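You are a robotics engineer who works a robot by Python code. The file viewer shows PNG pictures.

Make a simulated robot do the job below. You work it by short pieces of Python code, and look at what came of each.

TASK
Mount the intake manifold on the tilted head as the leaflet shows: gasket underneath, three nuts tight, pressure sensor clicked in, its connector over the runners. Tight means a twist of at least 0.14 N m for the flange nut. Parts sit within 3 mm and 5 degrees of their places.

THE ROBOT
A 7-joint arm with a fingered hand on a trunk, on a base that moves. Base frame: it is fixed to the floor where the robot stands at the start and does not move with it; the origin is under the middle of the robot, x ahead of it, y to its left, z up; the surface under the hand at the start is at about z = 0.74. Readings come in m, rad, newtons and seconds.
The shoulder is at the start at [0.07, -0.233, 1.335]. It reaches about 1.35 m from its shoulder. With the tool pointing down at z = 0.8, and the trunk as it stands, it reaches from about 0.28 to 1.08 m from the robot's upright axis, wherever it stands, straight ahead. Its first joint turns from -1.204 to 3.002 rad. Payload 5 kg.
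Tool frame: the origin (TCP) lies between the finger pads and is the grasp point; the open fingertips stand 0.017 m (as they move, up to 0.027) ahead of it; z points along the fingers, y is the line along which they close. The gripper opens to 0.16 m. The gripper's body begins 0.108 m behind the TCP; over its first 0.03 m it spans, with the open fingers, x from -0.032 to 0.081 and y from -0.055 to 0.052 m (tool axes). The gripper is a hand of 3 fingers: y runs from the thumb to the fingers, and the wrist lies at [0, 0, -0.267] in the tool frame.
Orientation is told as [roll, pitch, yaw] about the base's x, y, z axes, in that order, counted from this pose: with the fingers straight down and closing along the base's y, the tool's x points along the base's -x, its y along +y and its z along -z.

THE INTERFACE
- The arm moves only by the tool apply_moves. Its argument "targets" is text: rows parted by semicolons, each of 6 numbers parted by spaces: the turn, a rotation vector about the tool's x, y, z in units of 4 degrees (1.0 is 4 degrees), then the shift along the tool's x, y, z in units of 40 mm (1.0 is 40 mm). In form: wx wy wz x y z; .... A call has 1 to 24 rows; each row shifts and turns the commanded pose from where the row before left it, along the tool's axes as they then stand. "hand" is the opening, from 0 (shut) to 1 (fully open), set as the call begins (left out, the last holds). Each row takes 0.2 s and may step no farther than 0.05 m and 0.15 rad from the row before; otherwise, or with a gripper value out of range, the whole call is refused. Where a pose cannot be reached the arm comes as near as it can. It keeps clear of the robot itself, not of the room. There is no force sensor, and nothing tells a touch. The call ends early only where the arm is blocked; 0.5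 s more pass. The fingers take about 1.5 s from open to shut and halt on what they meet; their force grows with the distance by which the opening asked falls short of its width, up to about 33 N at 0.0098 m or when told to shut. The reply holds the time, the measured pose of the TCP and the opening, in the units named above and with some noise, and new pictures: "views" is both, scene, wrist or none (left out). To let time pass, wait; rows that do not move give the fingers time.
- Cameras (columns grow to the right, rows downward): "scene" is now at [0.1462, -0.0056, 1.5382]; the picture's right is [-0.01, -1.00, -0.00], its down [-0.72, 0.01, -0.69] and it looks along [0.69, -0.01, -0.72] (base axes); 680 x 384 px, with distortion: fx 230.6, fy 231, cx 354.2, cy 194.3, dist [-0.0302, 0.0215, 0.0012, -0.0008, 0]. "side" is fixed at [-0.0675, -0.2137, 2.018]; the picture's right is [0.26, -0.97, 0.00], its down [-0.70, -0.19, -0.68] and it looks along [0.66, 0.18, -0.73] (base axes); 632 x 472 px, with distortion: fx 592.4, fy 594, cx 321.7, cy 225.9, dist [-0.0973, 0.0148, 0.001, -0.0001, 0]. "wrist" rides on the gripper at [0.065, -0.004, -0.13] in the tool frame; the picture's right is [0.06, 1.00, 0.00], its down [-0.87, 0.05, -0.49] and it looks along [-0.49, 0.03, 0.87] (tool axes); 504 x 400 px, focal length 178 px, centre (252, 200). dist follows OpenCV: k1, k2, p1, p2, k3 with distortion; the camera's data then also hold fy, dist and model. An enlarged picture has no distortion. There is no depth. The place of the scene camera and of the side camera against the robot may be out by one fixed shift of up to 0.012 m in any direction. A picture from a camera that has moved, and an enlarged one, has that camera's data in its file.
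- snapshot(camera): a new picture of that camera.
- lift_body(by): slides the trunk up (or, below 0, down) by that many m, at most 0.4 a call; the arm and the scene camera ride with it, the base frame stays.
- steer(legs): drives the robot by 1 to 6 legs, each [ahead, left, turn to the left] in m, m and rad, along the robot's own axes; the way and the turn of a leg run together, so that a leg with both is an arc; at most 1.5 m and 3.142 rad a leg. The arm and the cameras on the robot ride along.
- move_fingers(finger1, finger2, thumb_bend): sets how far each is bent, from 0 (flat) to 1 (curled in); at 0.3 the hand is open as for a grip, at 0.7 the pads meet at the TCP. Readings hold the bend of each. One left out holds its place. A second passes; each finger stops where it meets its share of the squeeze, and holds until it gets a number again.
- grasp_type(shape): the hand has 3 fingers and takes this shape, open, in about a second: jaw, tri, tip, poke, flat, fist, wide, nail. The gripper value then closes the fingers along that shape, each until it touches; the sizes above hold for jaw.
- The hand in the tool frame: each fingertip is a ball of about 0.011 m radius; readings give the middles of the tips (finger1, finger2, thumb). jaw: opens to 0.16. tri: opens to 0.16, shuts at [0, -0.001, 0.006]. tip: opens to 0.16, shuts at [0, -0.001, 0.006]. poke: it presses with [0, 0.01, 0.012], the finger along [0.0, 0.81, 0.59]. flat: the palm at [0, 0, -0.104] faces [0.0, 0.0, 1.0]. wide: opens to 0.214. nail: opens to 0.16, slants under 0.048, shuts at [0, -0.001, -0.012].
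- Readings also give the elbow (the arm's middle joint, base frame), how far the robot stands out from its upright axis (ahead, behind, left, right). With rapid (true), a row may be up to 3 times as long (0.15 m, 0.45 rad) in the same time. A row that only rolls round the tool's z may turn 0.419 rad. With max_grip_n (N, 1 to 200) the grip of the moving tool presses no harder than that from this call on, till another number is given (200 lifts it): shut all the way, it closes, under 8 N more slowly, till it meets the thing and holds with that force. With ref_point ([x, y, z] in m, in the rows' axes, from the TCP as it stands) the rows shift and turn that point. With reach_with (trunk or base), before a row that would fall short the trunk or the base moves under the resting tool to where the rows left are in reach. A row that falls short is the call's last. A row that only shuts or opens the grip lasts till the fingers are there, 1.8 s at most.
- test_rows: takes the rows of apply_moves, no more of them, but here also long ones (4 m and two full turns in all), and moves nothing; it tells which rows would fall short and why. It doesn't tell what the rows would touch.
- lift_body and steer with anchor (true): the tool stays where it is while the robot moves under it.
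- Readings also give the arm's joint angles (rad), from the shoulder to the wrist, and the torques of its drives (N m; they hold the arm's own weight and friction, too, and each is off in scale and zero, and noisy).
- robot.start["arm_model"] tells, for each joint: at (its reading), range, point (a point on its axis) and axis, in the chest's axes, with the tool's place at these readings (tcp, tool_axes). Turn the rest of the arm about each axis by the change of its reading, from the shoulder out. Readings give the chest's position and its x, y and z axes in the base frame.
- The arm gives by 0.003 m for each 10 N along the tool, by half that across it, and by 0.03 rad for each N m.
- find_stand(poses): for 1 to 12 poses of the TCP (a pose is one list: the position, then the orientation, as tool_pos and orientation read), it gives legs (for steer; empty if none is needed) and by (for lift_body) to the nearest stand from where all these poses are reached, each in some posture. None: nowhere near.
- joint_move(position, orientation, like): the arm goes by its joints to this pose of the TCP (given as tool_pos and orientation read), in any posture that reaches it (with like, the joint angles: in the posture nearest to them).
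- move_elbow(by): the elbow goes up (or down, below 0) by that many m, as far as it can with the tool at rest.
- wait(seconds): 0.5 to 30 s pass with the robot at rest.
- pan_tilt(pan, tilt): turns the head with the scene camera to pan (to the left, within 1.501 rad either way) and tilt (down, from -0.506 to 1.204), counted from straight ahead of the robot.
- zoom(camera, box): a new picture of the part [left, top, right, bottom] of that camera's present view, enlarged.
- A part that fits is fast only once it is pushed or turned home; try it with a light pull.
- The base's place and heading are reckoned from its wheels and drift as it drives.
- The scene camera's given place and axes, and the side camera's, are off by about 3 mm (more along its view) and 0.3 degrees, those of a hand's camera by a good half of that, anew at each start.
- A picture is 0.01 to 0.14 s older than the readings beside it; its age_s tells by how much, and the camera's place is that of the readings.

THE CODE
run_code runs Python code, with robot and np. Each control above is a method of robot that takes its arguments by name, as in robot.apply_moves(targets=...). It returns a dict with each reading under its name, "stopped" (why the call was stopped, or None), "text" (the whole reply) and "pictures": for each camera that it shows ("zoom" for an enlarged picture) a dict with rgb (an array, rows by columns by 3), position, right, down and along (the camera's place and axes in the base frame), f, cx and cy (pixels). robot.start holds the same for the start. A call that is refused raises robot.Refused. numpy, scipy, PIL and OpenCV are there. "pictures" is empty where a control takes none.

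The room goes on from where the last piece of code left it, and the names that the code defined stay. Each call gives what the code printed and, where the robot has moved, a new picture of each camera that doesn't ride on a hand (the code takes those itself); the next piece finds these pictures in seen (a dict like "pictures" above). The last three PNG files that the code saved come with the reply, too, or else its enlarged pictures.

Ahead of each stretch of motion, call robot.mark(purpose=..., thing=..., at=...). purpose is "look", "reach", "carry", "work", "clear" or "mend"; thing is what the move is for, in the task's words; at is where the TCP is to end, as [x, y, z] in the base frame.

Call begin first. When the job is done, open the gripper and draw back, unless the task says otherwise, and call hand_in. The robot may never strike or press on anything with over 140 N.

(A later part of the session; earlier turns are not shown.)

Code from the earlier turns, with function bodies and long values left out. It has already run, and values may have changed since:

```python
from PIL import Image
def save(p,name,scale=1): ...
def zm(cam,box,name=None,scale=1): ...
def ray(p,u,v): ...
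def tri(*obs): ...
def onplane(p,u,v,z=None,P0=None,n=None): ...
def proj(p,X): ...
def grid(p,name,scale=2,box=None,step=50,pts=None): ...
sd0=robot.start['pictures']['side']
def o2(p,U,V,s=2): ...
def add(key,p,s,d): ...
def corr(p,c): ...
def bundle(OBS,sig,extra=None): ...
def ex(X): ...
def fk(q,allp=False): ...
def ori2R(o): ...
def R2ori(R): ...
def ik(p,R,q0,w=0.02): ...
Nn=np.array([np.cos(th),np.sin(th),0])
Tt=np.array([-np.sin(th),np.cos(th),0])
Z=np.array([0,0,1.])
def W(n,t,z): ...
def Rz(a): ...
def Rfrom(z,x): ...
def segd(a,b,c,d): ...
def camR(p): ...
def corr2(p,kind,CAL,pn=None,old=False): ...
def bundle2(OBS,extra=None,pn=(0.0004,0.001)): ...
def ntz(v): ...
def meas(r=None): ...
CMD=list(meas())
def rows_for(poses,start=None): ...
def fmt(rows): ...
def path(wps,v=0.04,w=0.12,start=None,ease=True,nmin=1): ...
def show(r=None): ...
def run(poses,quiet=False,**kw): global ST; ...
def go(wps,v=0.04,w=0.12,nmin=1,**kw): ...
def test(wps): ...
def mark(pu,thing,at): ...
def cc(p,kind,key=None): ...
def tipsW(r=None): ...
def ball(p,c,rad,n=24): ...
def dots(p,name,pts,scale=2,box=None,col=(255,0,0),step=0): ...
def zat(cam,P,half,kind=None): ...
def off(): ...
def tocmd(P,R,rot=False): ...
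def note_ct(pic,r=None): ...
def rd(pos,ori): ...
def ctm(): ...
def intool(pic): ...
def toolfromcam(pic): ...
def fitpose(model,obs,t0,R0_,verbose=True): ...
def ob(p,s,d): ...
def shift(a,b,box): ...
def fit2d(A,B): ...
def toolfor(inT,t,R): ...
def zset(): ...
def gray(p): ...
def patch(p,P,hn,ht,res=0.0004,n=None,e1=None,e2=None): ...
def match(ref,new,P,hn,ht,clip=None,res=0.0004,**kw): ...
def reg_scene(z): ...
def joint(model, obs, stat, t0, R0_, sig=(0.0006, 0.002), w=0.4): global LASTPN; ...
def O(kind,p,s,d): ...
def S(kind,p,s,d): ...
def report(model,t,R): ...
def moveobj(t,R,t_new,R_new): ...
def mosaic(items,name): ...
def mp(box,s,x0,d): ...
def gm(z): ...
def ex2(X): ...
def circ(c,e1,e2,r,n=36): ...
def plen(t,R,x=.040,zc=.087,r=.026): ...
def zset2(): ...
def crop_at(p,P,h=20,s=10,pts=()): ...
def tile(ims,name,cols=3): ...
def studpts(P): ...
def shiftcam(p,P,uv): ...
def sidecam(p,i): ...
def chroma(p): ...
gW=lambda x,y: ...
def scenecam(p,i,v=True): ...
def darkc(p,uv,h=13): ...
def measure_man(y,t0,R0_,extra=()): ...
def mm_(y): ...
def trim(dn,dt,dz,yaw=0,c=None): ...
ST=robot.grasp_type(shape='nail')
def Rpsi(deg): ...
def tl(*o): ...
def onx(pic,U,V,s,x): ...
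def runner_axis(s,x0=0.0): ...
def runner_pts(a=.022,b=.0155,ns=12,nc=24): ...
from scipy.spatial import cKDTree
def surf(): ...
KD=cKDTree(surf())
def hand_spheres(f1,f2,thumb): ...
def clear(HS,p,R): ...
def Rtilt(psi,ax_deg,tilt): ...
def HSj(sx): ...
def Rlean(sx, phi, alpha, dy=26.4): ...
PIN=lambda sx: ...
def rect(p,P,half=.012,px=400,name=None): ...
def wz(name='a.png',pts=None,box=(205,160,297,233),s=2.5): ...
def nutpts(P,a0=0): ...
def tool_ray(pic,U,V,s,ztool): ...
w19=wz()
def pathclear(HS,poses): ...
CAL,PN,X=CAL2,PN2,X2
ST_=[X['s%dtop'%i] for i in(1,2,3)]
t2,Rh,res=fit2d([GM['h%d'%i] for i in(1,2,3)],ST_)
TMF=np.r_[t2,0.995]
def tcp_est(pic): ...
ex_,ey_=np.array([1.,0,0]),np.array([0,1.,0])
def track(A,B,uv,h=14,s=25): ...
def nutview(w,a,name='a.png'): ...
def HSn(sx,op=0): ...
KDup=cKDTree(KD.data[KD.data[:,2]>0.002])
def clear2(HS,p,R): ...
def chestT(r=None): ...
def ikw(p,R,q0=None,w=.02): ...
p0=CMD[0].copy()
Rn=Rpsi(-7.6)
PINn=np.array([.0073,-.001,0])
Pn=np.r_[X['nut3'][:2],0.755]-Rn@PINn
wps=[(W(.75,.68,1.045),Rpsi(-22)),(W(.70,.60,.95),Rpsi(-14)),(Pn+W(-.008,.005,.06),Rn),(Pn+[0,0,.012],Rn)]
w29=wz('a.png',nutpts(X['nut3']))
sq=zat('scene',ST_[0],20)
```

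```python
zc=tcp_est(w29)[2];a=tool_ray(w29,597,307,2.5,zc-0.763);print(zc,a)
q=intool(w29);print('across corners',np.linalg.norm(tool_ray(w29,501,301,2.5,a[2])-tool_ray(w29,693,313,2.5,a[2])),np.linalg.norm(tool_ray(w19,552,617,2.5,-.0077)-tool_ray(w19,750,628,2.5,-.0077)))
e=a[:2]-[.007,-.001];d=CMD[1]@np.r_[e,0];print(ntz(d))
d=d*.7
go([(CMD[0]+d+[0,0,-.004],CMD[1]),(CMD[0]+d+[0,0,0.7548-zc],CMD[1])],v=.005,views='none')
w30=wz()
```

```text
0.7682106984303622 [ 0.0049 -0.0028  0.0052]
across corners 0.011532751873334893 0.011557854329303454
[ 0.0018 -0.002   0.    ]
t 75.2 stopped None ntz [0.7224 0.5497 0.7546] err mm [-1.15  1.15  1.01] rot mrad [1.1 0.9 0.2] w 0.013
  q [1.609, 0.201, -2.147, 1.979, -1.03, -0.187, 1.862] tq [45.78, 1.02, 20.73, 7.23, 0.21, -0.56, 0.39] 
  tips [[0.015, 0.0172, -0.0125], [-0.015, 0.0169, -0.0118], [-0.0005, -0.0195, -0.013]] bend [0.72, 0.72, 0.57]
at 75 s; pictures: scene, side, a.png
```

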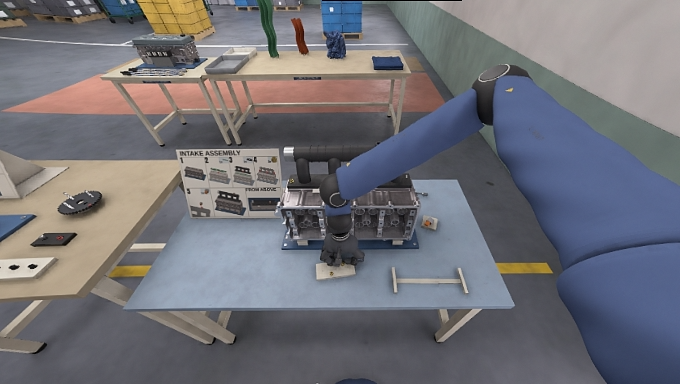

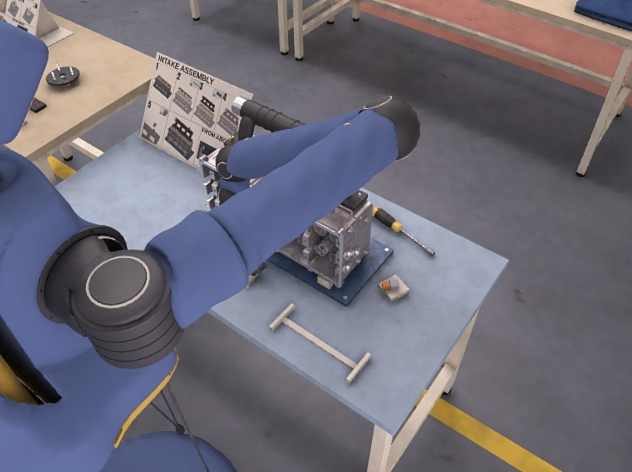

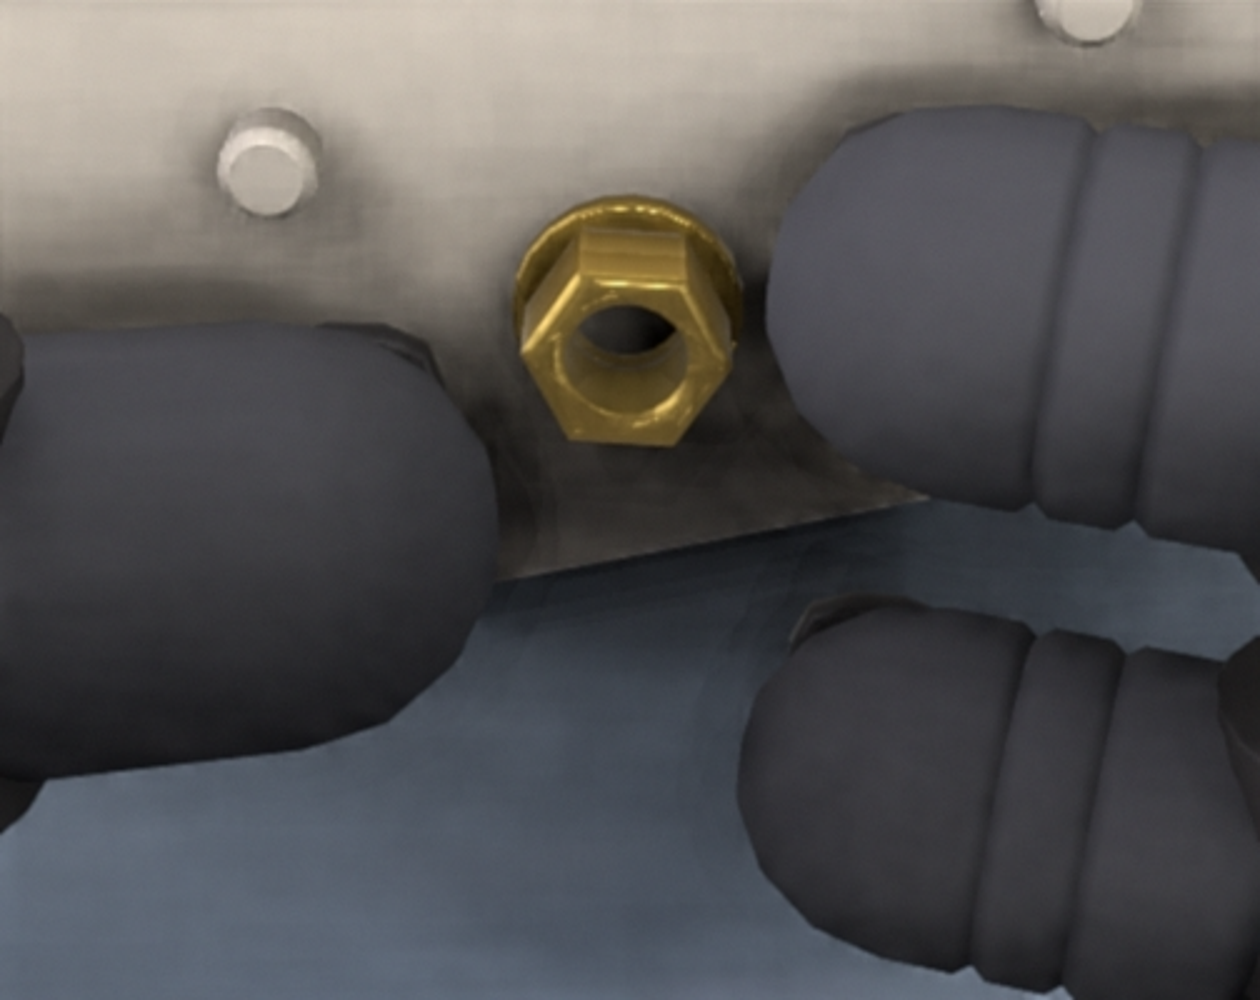

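```python
zc=tcp_est(w30)[2];a=tool_ray(w30,626,360,2.5,zc-0.763);print(zc,a,np.linalg.norm(tool_ray(w30,521,353,2.5,a[2])-tool_ray(w30,731,368,2.5,a[2])))
assert np.linalg.norm(a[:2]-[.007,-.001])<.0015
run([tuple(CMD)],hand=0.0,max_grip_n=5,views='none')
w31=wz('a.png')
mark('carry','flange nut',ST_[2])
run([(CMD[0]+[0,0,z_],CMD[1]) for z_ in(.004,.011,.019,.027)],views='none')
w32=wz('b.png')
```

```text
0.754240235975554 [ 0.0081 -0.001  -0.0088] 0.011445280308342139
t 76.5 stopped None ntz [0.7223 0.55   0.7548] err mm [-1.26  1.44  1.21] rot mrad [1.1 0.9 0.2] w 0.0012
  q [1.609, 0.199, -2.147, 1.979, -1.03, -0.187, 1.862] tq [44.46, 0.42, 19.25, 8.03, 0.42, -0.36, 0.35] 
  tips [[0.0153, 0.0123, -0.0119], [-0.0147, 0.0088, -0.0128], [-0.0008, -0.0128, -0.0131]] bend [0.74, 0.75, 0.61]
t 77.6 stopped None ntz [0.7237 0.5502 0.7795] err mm [ 0.16  1.65 -1.09] rot mrad [ 2.6 -3.4 -1.8] w 0.0008
  q [1.644, 0.202, -2.131, 2.007, -1.042, -0.159, 1.885] tq [46.66, 0.9, 20.84, 6.79, -0.03, -0.44, 0.4] 
  tips [[0.0153, 0.0123, -0.0119], [-0.0156, 0.0082, -0.0132], [-0.0008, -0.0128, -0.0131]] bend [0.73, 0.75, 0.61]
at 78 s; pictures: scene, side, a.png, b.png
```

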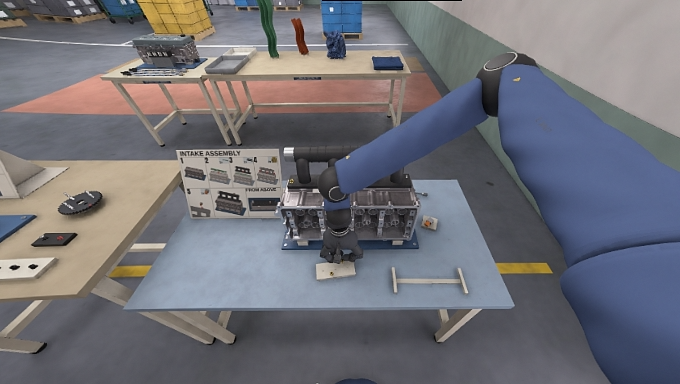

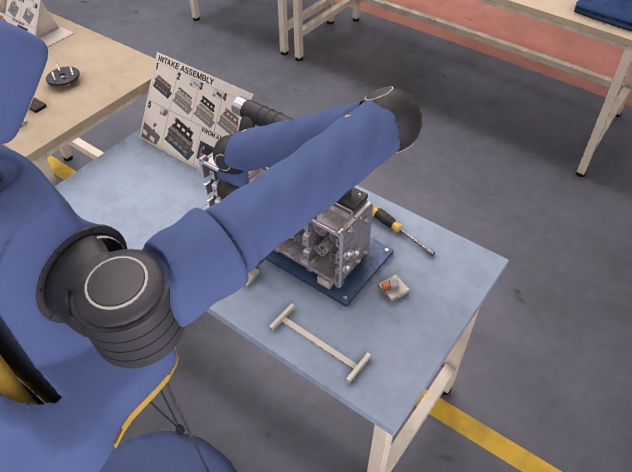

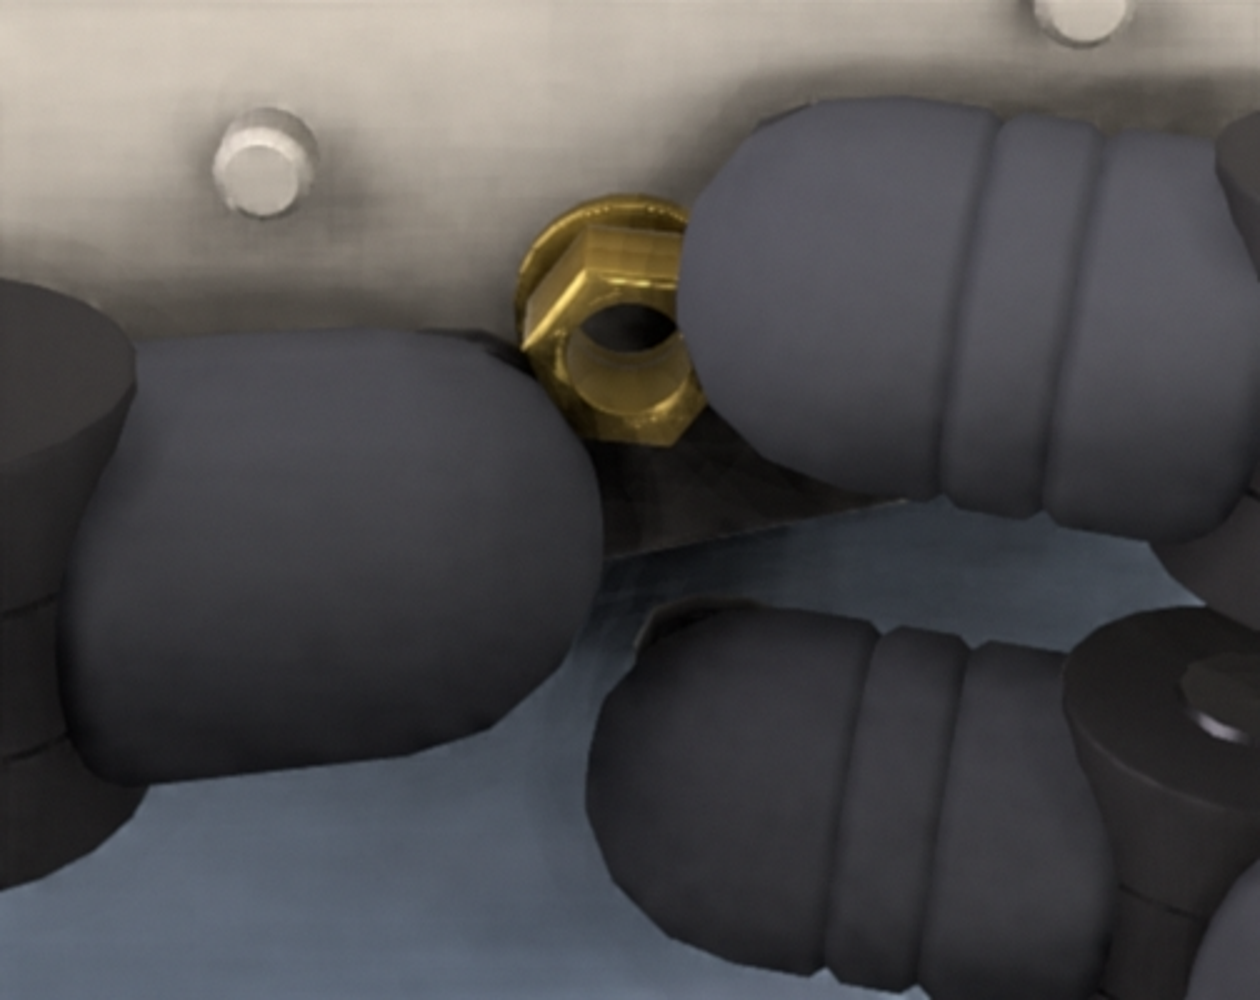

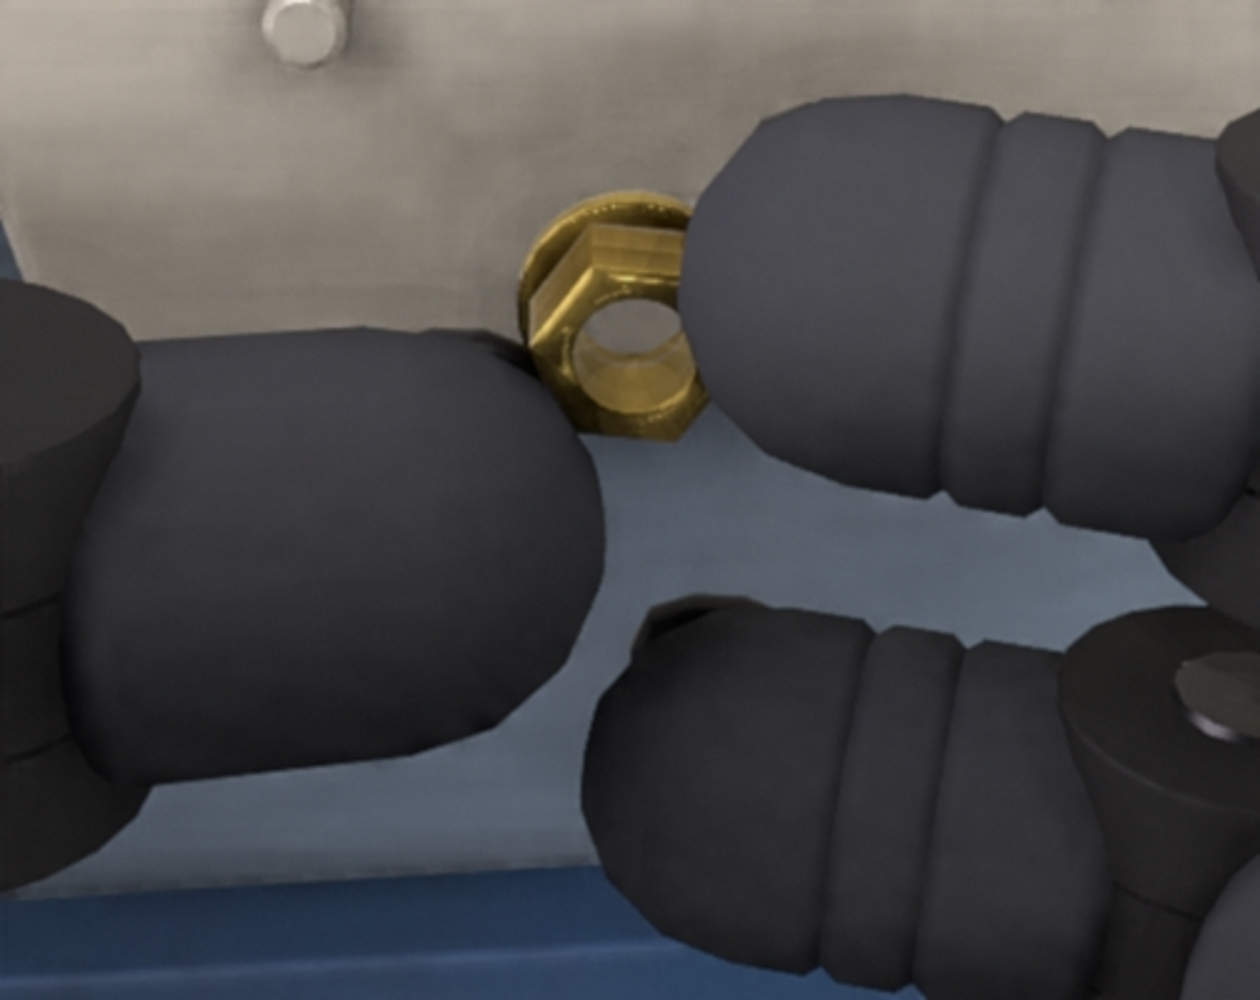

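```python
NT=tool_ray(w32,636,356,2.5,-.0082);NB=NT+[0,0,.0087];print(NT)
R3=Rtilt(-99,288,5);P3=ST_[2]-R3@NB;H0=HSn(1)
def visible(cam,P,p,R,HS):
    d=cam-P;L=np.linalg.norm(d);pts=P+np.outer(np.arange(.004,min(L-.03,.25),.001),d/L)
    m=KDup.query((pts-TMF)@Rh)[0].min();c=p+HS[:-6,:3]@R.T
    hd=(np.linalg.norm(pts[:,None]-c[None],axis=2)-HS[:-6,3]).min();return round(float(m*1e3),1),round(float(hd*1e3),1)
scp=seen['scene']['position'];sdp=cc(sd0,'side')['position']
for dn,dt,dz in[(0,0,0),(0,0,.012),(0,-.02,.012),(0,-.035,.012),(0,-.045,.012),(-.015,-.02,.012),(-.025,-.02,.012),(-.03,-.03,.012)]:
    p=P3+W(dn,dt,dz);print((dn,dt,dz),'clr',round(clear2(H0,p,R3)[0]*1e3,1),[visible(c,ST_[2],p,R3,H0) for c in(p+R3@ctm()[0],scp,sdp)],[visible(c,p+R3@NB,p,R3,H0) for c in(p+R3@ctm()[0],scp,sdp)])
wps=[(W(.70,.50,.92),Rpsi(-20)),(W(.72,.38,1.05),Rpsi(-55)),(W(.85,.275,1.055),Rtilt(-90,288,3)),(P3+W(0,-.04,.014),R3)]
print(pathclear(H0,path(wps,.032)));test(wps);print(ikw(P3,R3,np.r_[1.95,.6,-2.05,1.85,-1.2,.2,2.9]))
```

```text
[ 0.0081 -0.0005 -0.0082]
(0, 0, 0) clr 11.9 [(0.6, 1.9), (11.4, 0.1), (19.1, -8.7)] [(0.6, 1.9), (11.4, 0.1), (19.1, -8.7)]
(0, 0, 0.012) clr 10.3 [(0.3, 1.8), (11.4, -0.9), (19.1, -3.7)] [(0.4, 1.9), (11.9, -0.1), (18.6, -8.8)]
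(0, -0.02, 0.012) clr 26.7 [(2.1, 12.6), (11.4, 18.6), (19.1, -8.9)] [(10.1, 1.9), (30.6, 0.6), (38.0, -8.9)]
(0, -0.035, 0.012) clr 30.7 [(11.3, 24.1), (11.4, 31.0), (19.1, -13.3)] [(23.6, 1.9), (44.5, 0.9), (52.8, -9.0)]
(0, -0.045, 0.012) clr 32.5 [(15.6, 32.0), (11.4, 39.0), (19.1, -7.7)] [(32.8, 1.9), (53.7, 1.1), (62.7, -9.0)]
(-0.015, -0.02, 0.012) clr 21.7 [(6.2, 9.1), (11.4, 14.9), (19.1, 0.5)] [(17.9, 1.9), (34.6, 0.7), (37.6, -8.7)]
(-0.025, -0.02, 0.012) clr 20.9 [(7.6, 11.0), (11.4, 12.6), (19.1, -1.6)] [(25.9, 1.9), (37.6, 0.7), (39.7, -8.6)]
(-0.03, -0.03, 0.012) clr 31.3 [(11.2, 20.2), (11.4, 21.5), (19.1, -2.8)] [(35.3, 1.9), (48.6, 0.9), (50.8, -8.6)]
[40.4 39.1 38.4 44.7 51.4 45.4 44.9 54.3 62.5 74.1 81.1 77.  71.7 64.5 42.1 38.4 39.7 40.4 32.3]
17 every row is in reach
fingertips at the last pose, as now bent (base frame): [[0.975, -0.064, 1.031], [0.956, -0.089, 1.031], [0.945, -0.065, 1.033]]
(array([ 1.9268,  0.6646, -2.0563,  1.8173, -1.1856,  0.2672,  2.8695]), np.float64(1.757883023658471e-05))
at 78 s; pictures: scene, side
```

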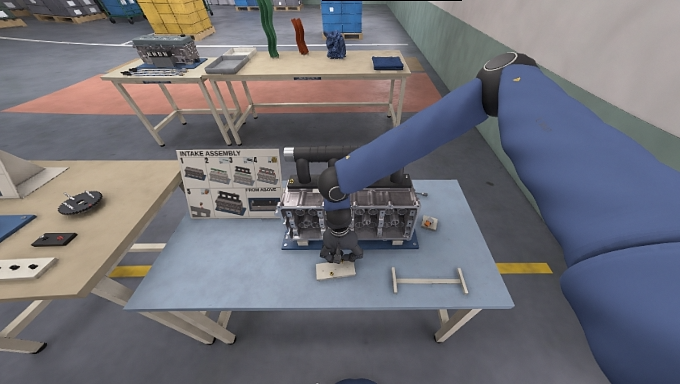

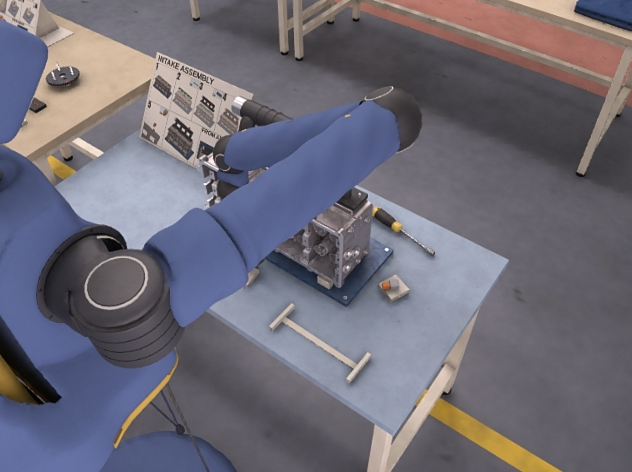

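```python
wps=[(W(.70,.50,.92),Rpsi(-20)),(W(.72,.38,1.05),Rpsi(-55)),(W(.85,.275,1.055),Rtilt(-90,288,3)),(P3+W(-.004,-.026,.011),R3)]
go(wps,v=.032,views='none')
def z3set():
    w=zm('wrist',[190,110,320,213]);note_ct(w)
    return dict(w=w,s=zm('scene',[384,150,440,182]),d=zm('side',[310,150,415,229]))
u1=z3set();dots(cc(u1['w'],'wrist'),'a.png',studpts(ST_[2])[:28],2.5);dots(cc(u1['s'],'scene'),'b.png',studpts(ST_[2])[:28]);dots(cc(u1['d'],'side'),'c.png',studpts(ST_[2])[:28])
```

```text
t 81.9 stopped None ntz [0.9155 0.2835 1.0152] err mm [-2.73 -1.13 -0.73] rot mrad [ 2.8 -3.2 -2.3] w 0.0
  q [1.934, 0.717, -2.028, 1.852, -1.225, 0.255, 2.854] tq [45.42, -5.76, 23.7, 1.74, 0.51, -0.54, 0.36] 
  tips [[0.0153, 0.0123, -0.0119], [-0.0156, 0.0082, -0.0132], [0.0003, -0.012, -0.0119]] bend [0.74, 0.75, 0.61]
at 82 s; pictures: scene, side, a.png, b.png, c.png
```

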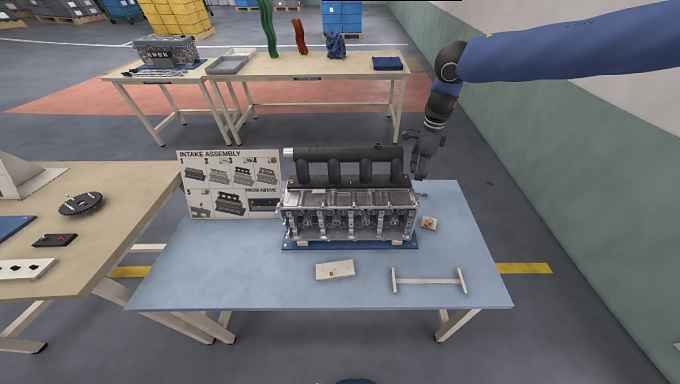

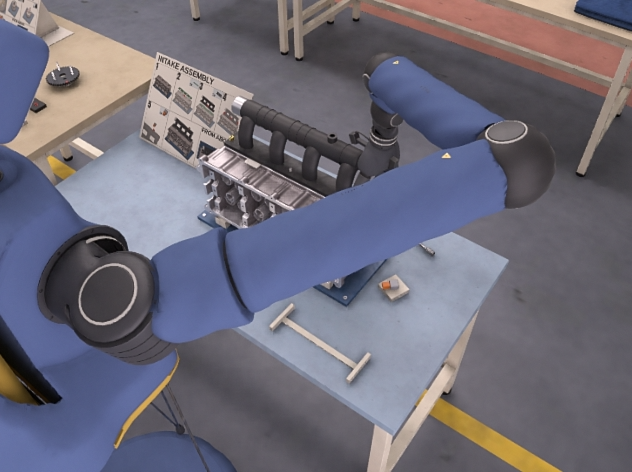

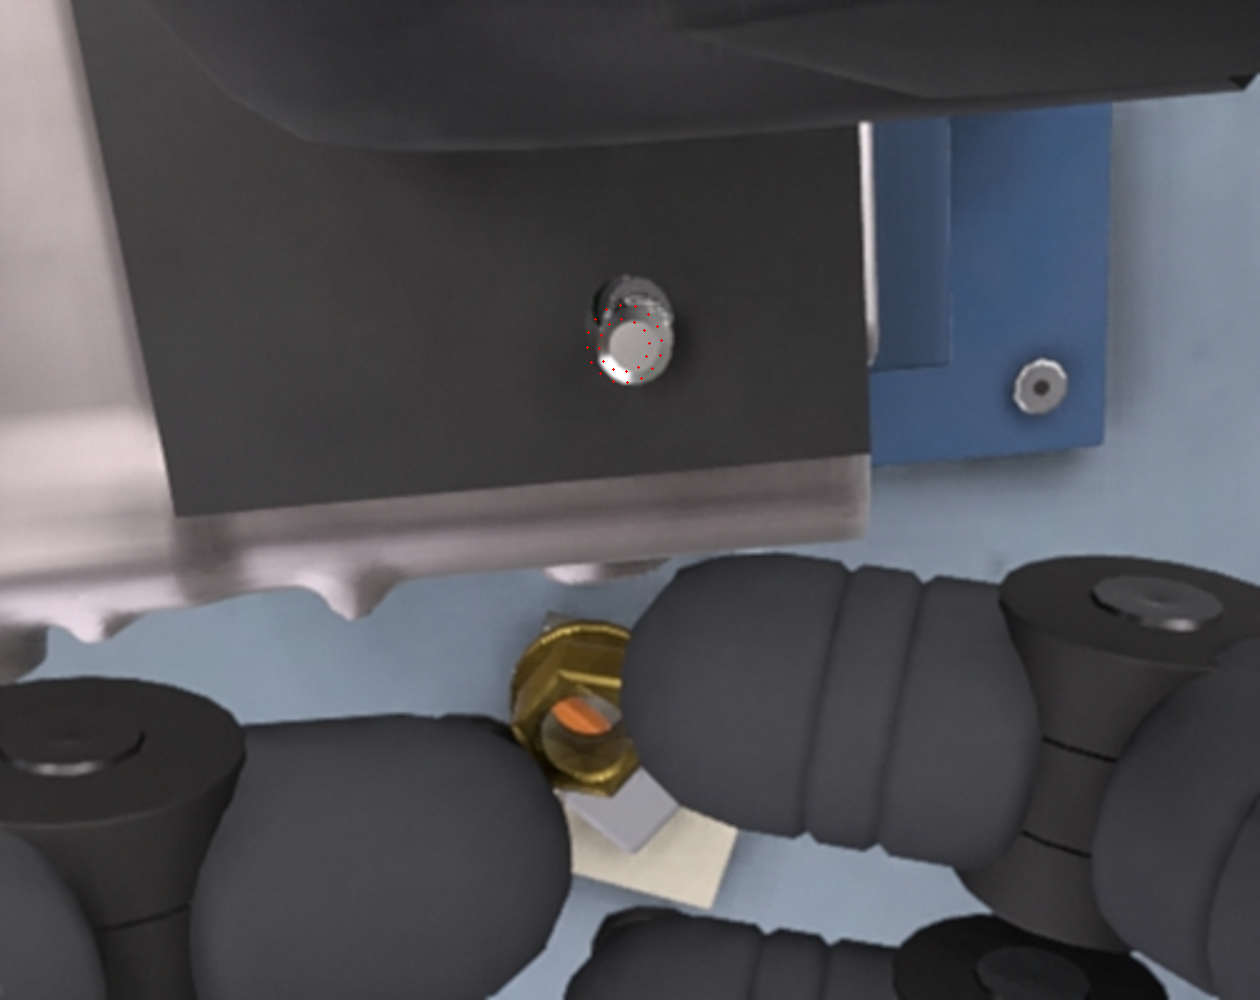

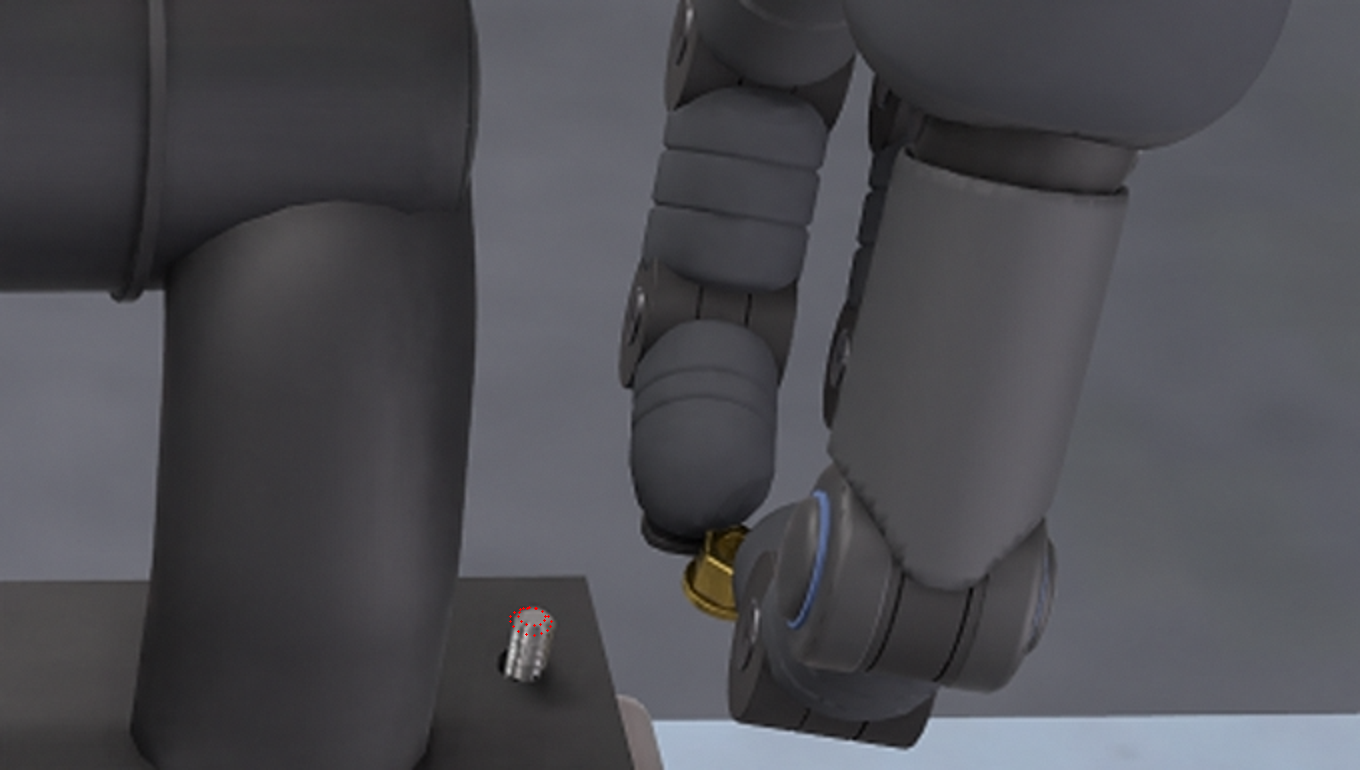

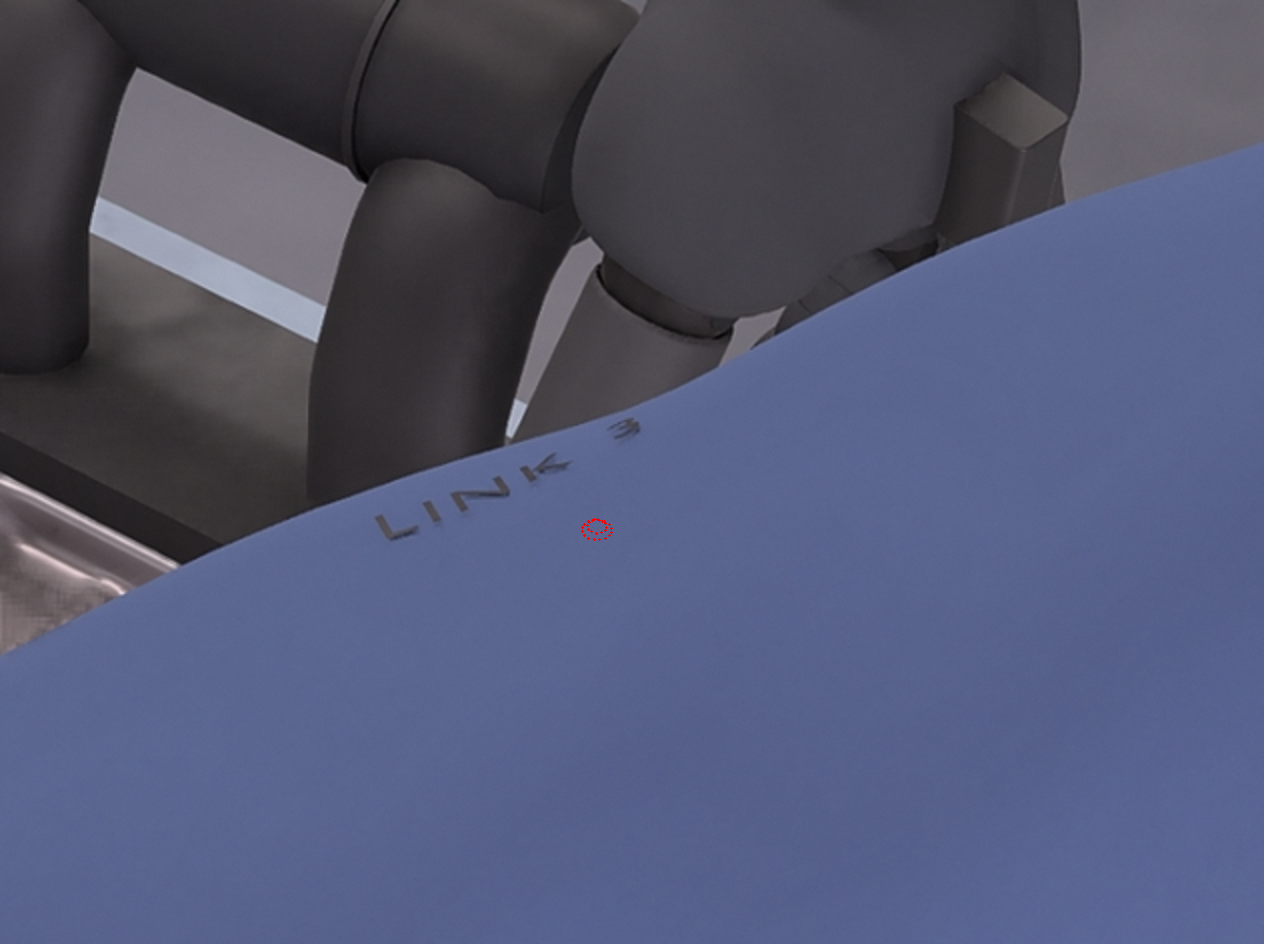

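```python
wn=zm('wrist',[208,150,292,217])
NT=tool_ray(u1['w'],590,738,2.5,-.0078);NB=NT+[0,0,.0087];print(NT)
def nutmodel(B,ax,e1):
    e1=e1-ax*(e1@ax);e1/=np.linalg.norm(e1);e2=np.cross(ax,e1)
    return circ(B,e1,e2,.0065,32)+circ(B+ax*.0012,e1,e2,.0065,32)+circ(B+ax*.0087,e1,e2,.0033,20)+circ(B,e1,e2,.0033,20)
dots(intool(wn),'a.png',nutmodel(NB,-Z,ex_),7,box=(150,90,300,240))
p,R=toolfromcam(wn)
qs=shiftcam(cc(u1['s'],'scene'),ST_[2],o2(None,533,616)[1:])
qw=cc(u1['w'],'wrist');o_,d_=ray(qw,*o2(None,635,346,2.5)[1:]);Ps=onplane(qw,*o2(None,635,346,2.5)[1:],z=ST_[2][2]);p=p+ST_[2]-Ps;print(ntz(ST_[2]-Ps))
dots(qs,'b.png',nutmodel(p+R@NB,-R[:,2],Nn),10,box=(320,240,400,330))
```

```text
[ 0.008  -0.0008 -0.0078]
[-0.0009  0.0001  0.    ]
at 82 s; pictures: a.png, b.png
```

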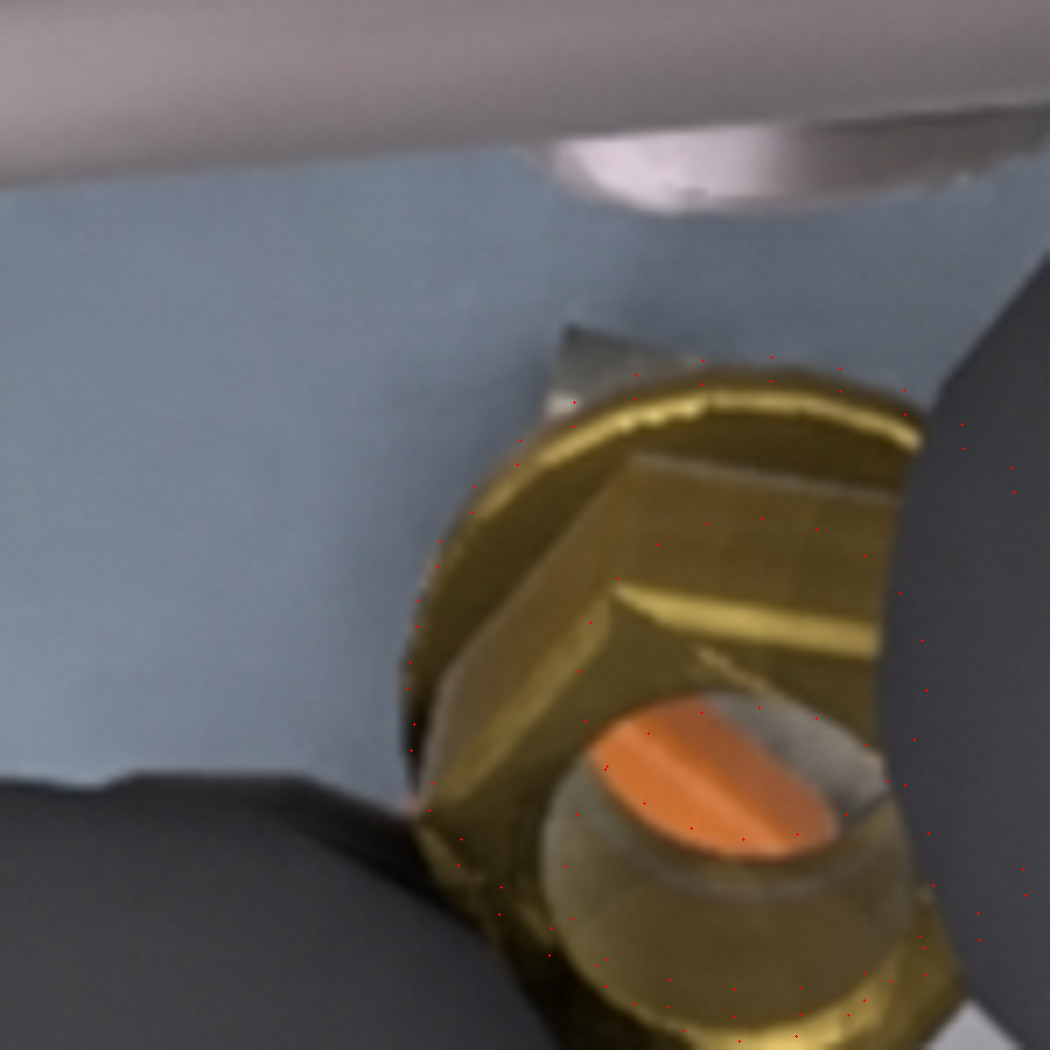

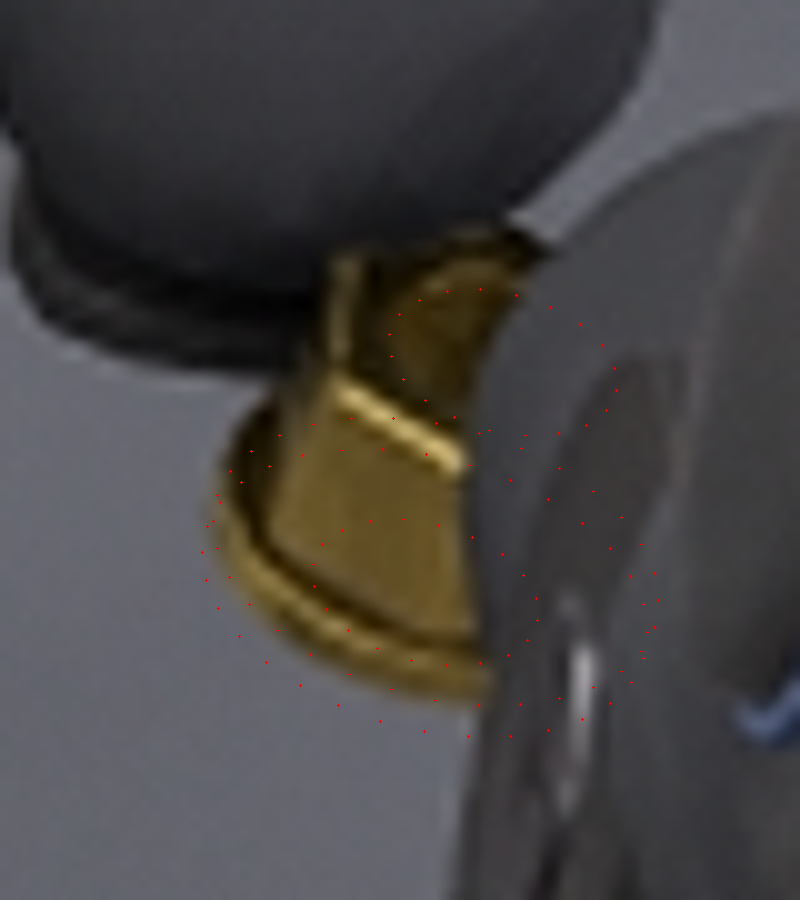

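```python
print(ntz(p+R@NB), ntz(ST_[2]), ntz(ST_[2]-(p+R@NB)))
print(ntz(CMD[0]), ntz(P3), ntz(p))
print(ST.keys())
print(ST['text'][:1500])
print(X.keys())
```

```text
<lambda> (sx)
[0.9172 0.293  1.0134] [0.923  0.3188 1.0051] [ 0.0058  0.0258 -0.0083]
[0.9182 0.2847 1.0159] [0.9222 0.3107 1.0049] [0.9168 0.285  1.0136]
dict_keys(['stopped', 'text', 'clock', 'tool_pos', 'orientation', 'width', 'shape', 'bend', 'fingertips', 'joint angles', 'joint torques', 'elbow', "joints allow a turn about the tool's z of", 'trunk travel left (down, up)', 'robot x, y, heading', 'stands out', 'chest position', 'chest axes', 'head pan, tilt', 'pictures'])
clock: 81.9
tool_pos: [0.9567, -0.0567, 1.0152]
orientation: [-0.037, 0.081, -2.091]
width: 0.0
shape: nail
bend: [0.74, 0.75, 0.61]
fingertips: [[0.0153, 0.0123, -0.0119], [-0.0156, 0.0082, -0.0132], [0.0003, -0.012, -0.0119]]
joint angles: [1.934, 0.717, -2.028, 1.852, -1.225, 0.255, 2.854]
joint torques: [45.42, -5.76, 23.7, 1.74, 0.51, -0.54, 0.36]
elbow: [0.5934, -0.2963, 1.4846]
joints allow a turn about the tool's z of: [0.175, -5.934]
trunk travel left (down, up): [-0.73, 0.21]
robot x, y, heading: [0.3312, 0.4142, -0.347]
stands out: [0.832, 0.28, 0.28, 0.678]
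chest position: [0.3335, 0.4079, 1.3405]
chest axes: [[0.9389, -0.3441, -0.0044], [0.3441, 0.9389, 0.0042], [0.0027, -0.0054, 1.0]]
head pan, tilt: [-0.014, 0.798]
dict_keys(['s1base', 's1top', 's2base', 's2top', 's3base', 's3top', 'port1', 'port2', 'port4', 'boltA', 'boltB', 'boltC', 'boltD', 'cFR', 'psFR', 'FL', 'NL', 'FR', 'NR', 'h1', 'h2', 'h3', 'tabNR', 'tabFR', 'platescrew', 'manhole', 'rackNR', 'rackNRb', 'mh2', 'mh1', 'boss', 'dshaft', 'dtip', 'manR', 'manFL', 'tabFRc', 'nut1', 'nut2', 'nut3', 'trNR', 'trFR', 'trFL', 'trNL', 'port3', 'psNL', 'manL', 'pin2', 'pin1', 'pin3'])
at 82 s; pictures: none, as the robot has not moved
```

```python
d=ST_[2]-(p+R@NB)+W(0,0,-.0008+.0042)
tgt=CMD[0]+d
ps=path([(CMD[0]+d*np.array([.75,.75,.2]),CMD[1]),(tgt,CMD[1])],v=.012)
print(len(ps),pathclear(HSn(1),ps))
mark('carry','flange nut onto the right stud',tgt-Z*.0085)
r=run(ps)
u2=z3set()
pw,Rw=toolfromcam(u2['w']);pw1,Rw1=toolfromcam(u1['w']);print('moved',ntz(pw-pw1),ntz(d))
save(u2['w'],'a.png',2.5)
dots(shiftcam(cc(u2['s'],'scene'),ST_[2],((533+.5)/2-.5,(616+.5)/2-.5)),'b.png',studpts(ST_[2]),2)
save(u2['d'],'c.png',1.5)
```

```text
4 [22.4 19.3 14.1 12. ]
t 83.1 stopped None ntz [0.9219 0.3096 1.0098] err mm [-2.08 -0.87 -1.25] rot mrad [ 2.8 -3.2 -1.3] w 0.0
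  q [1.915, 0.675, -2.009, 1.834, -1.223, 0.251, 2.88] tq [46.57, -5.43, 22.57, 1.29, 0.46, -0.51, 0.44] 
  tips [[0.0153, 0.0123, -0.0119], [-0.0156, 0.0082, -0.0132], [0.0003, -0.012, -0.0119]] bend [0.74, 0.75, 0.61]
moved [ 0.0052  0.0262 -0.0016] [ 0.0058  0.0258 -0.0049]
at 83 s; pictures: scene, side, a.png, b.png, c.png
```

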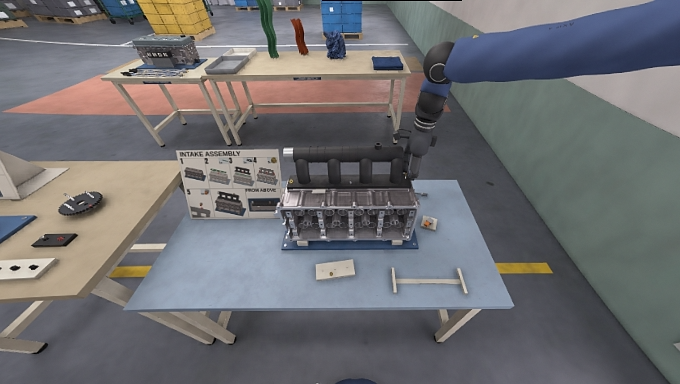

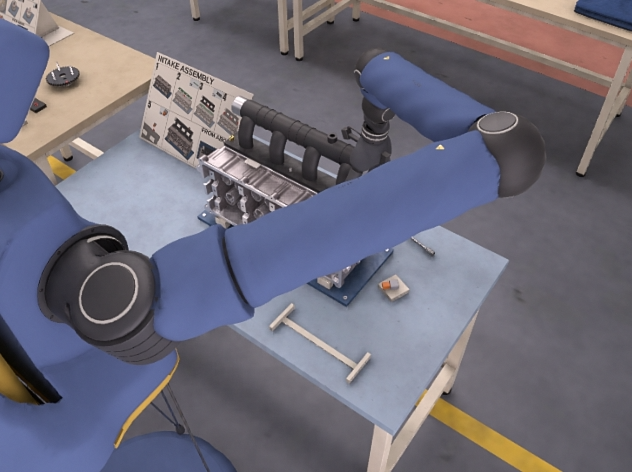

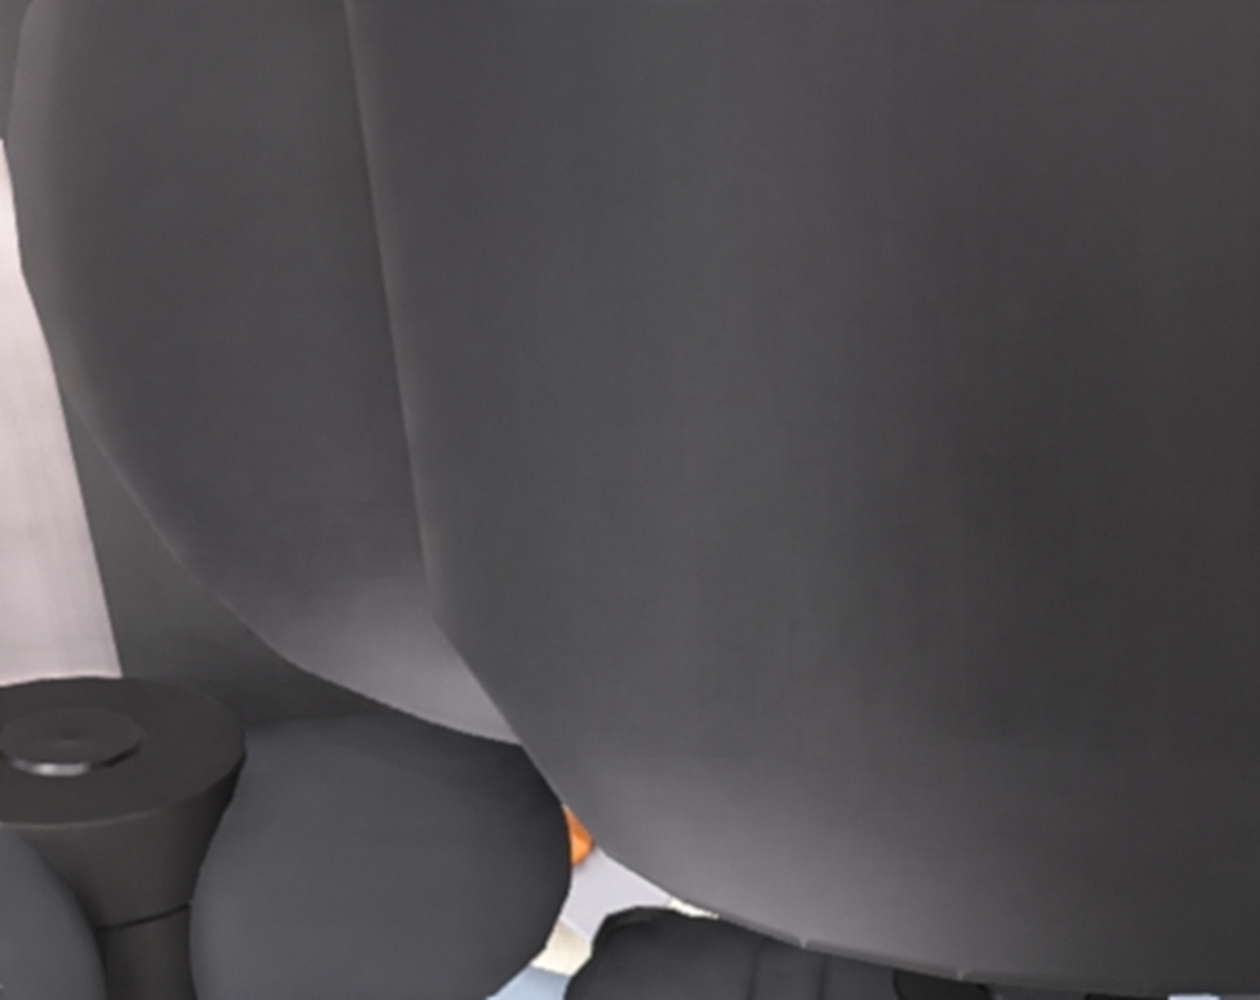

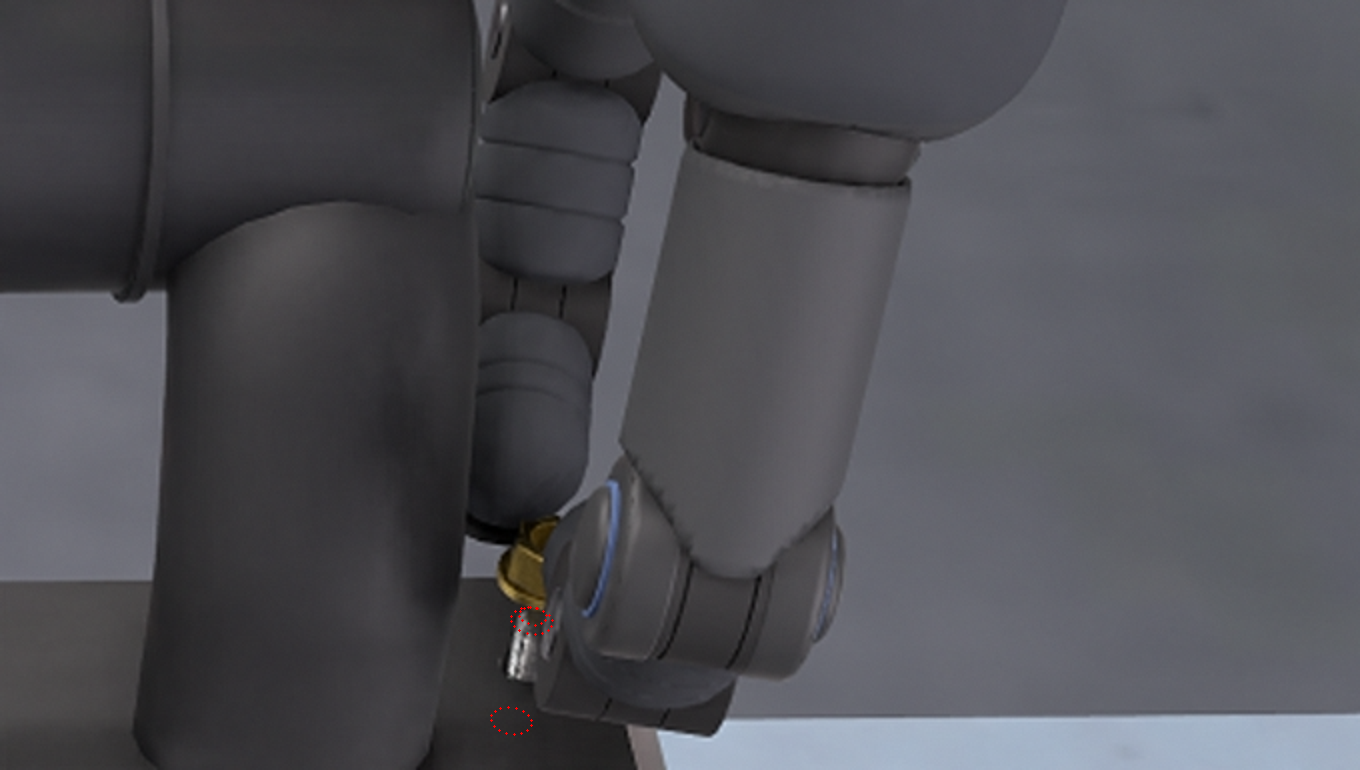

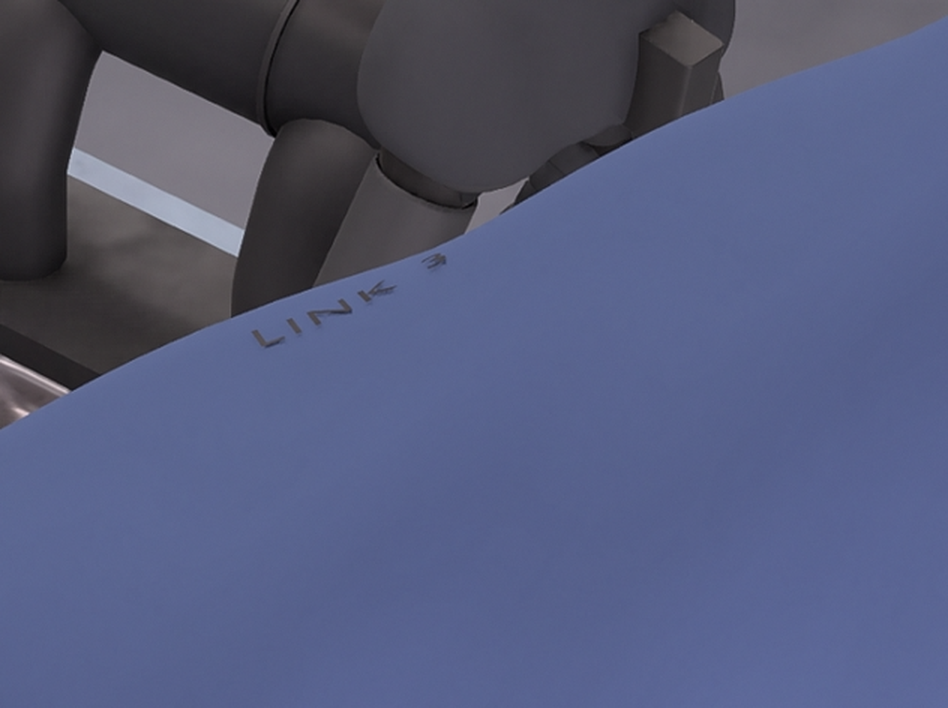

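```python
q2=shiftcam(cc(u2['s'],'scene'),ST_[2],((533+.5)/2-.5,(616+.5)/2-.5))
axn=-CMD[1][:,2]
B=ST_[2]+Z*.0042
ims=[]
for pts in ([],studpts(ST_[2])[:28]+circ(ST_[2]-Z*.0101,Nn,Tt,.003,16)+nutmodel(B,axn,Nn)):
    dots(q2,'t.png',pts,8,box=(235,245,305,350));ims.append(Image.open('t.png').copy())
tile(ims,'a.png',2)
print(ntz(q2['position']),ntz(ST_[2]-q2['position']))
for dd in (Nn,Tt,Z): print((proj(q2,B+dd*.001)-proj(q2,B))*8)
dots(shiftcam(cc(u1['s'],'scene'),ST_[2],((533+.5)/2-.5,(616+.5)/2-.5)),'b.png',studpts(ST_[2])[:28]+nutmodel(p+R@NB+Z*.0008,axn,Nn),6,box=(235,225,400,350))
```

```text
[0.3138 0.5013 1.5475] [ 0.6093 -0.1825 -0.5424]
[ -4.4033 -17.9894]
[-27.1729   0.2585]
[  4.2299 -20.4866]
at 83 s; pictures: t.png, a.png, b.png
```

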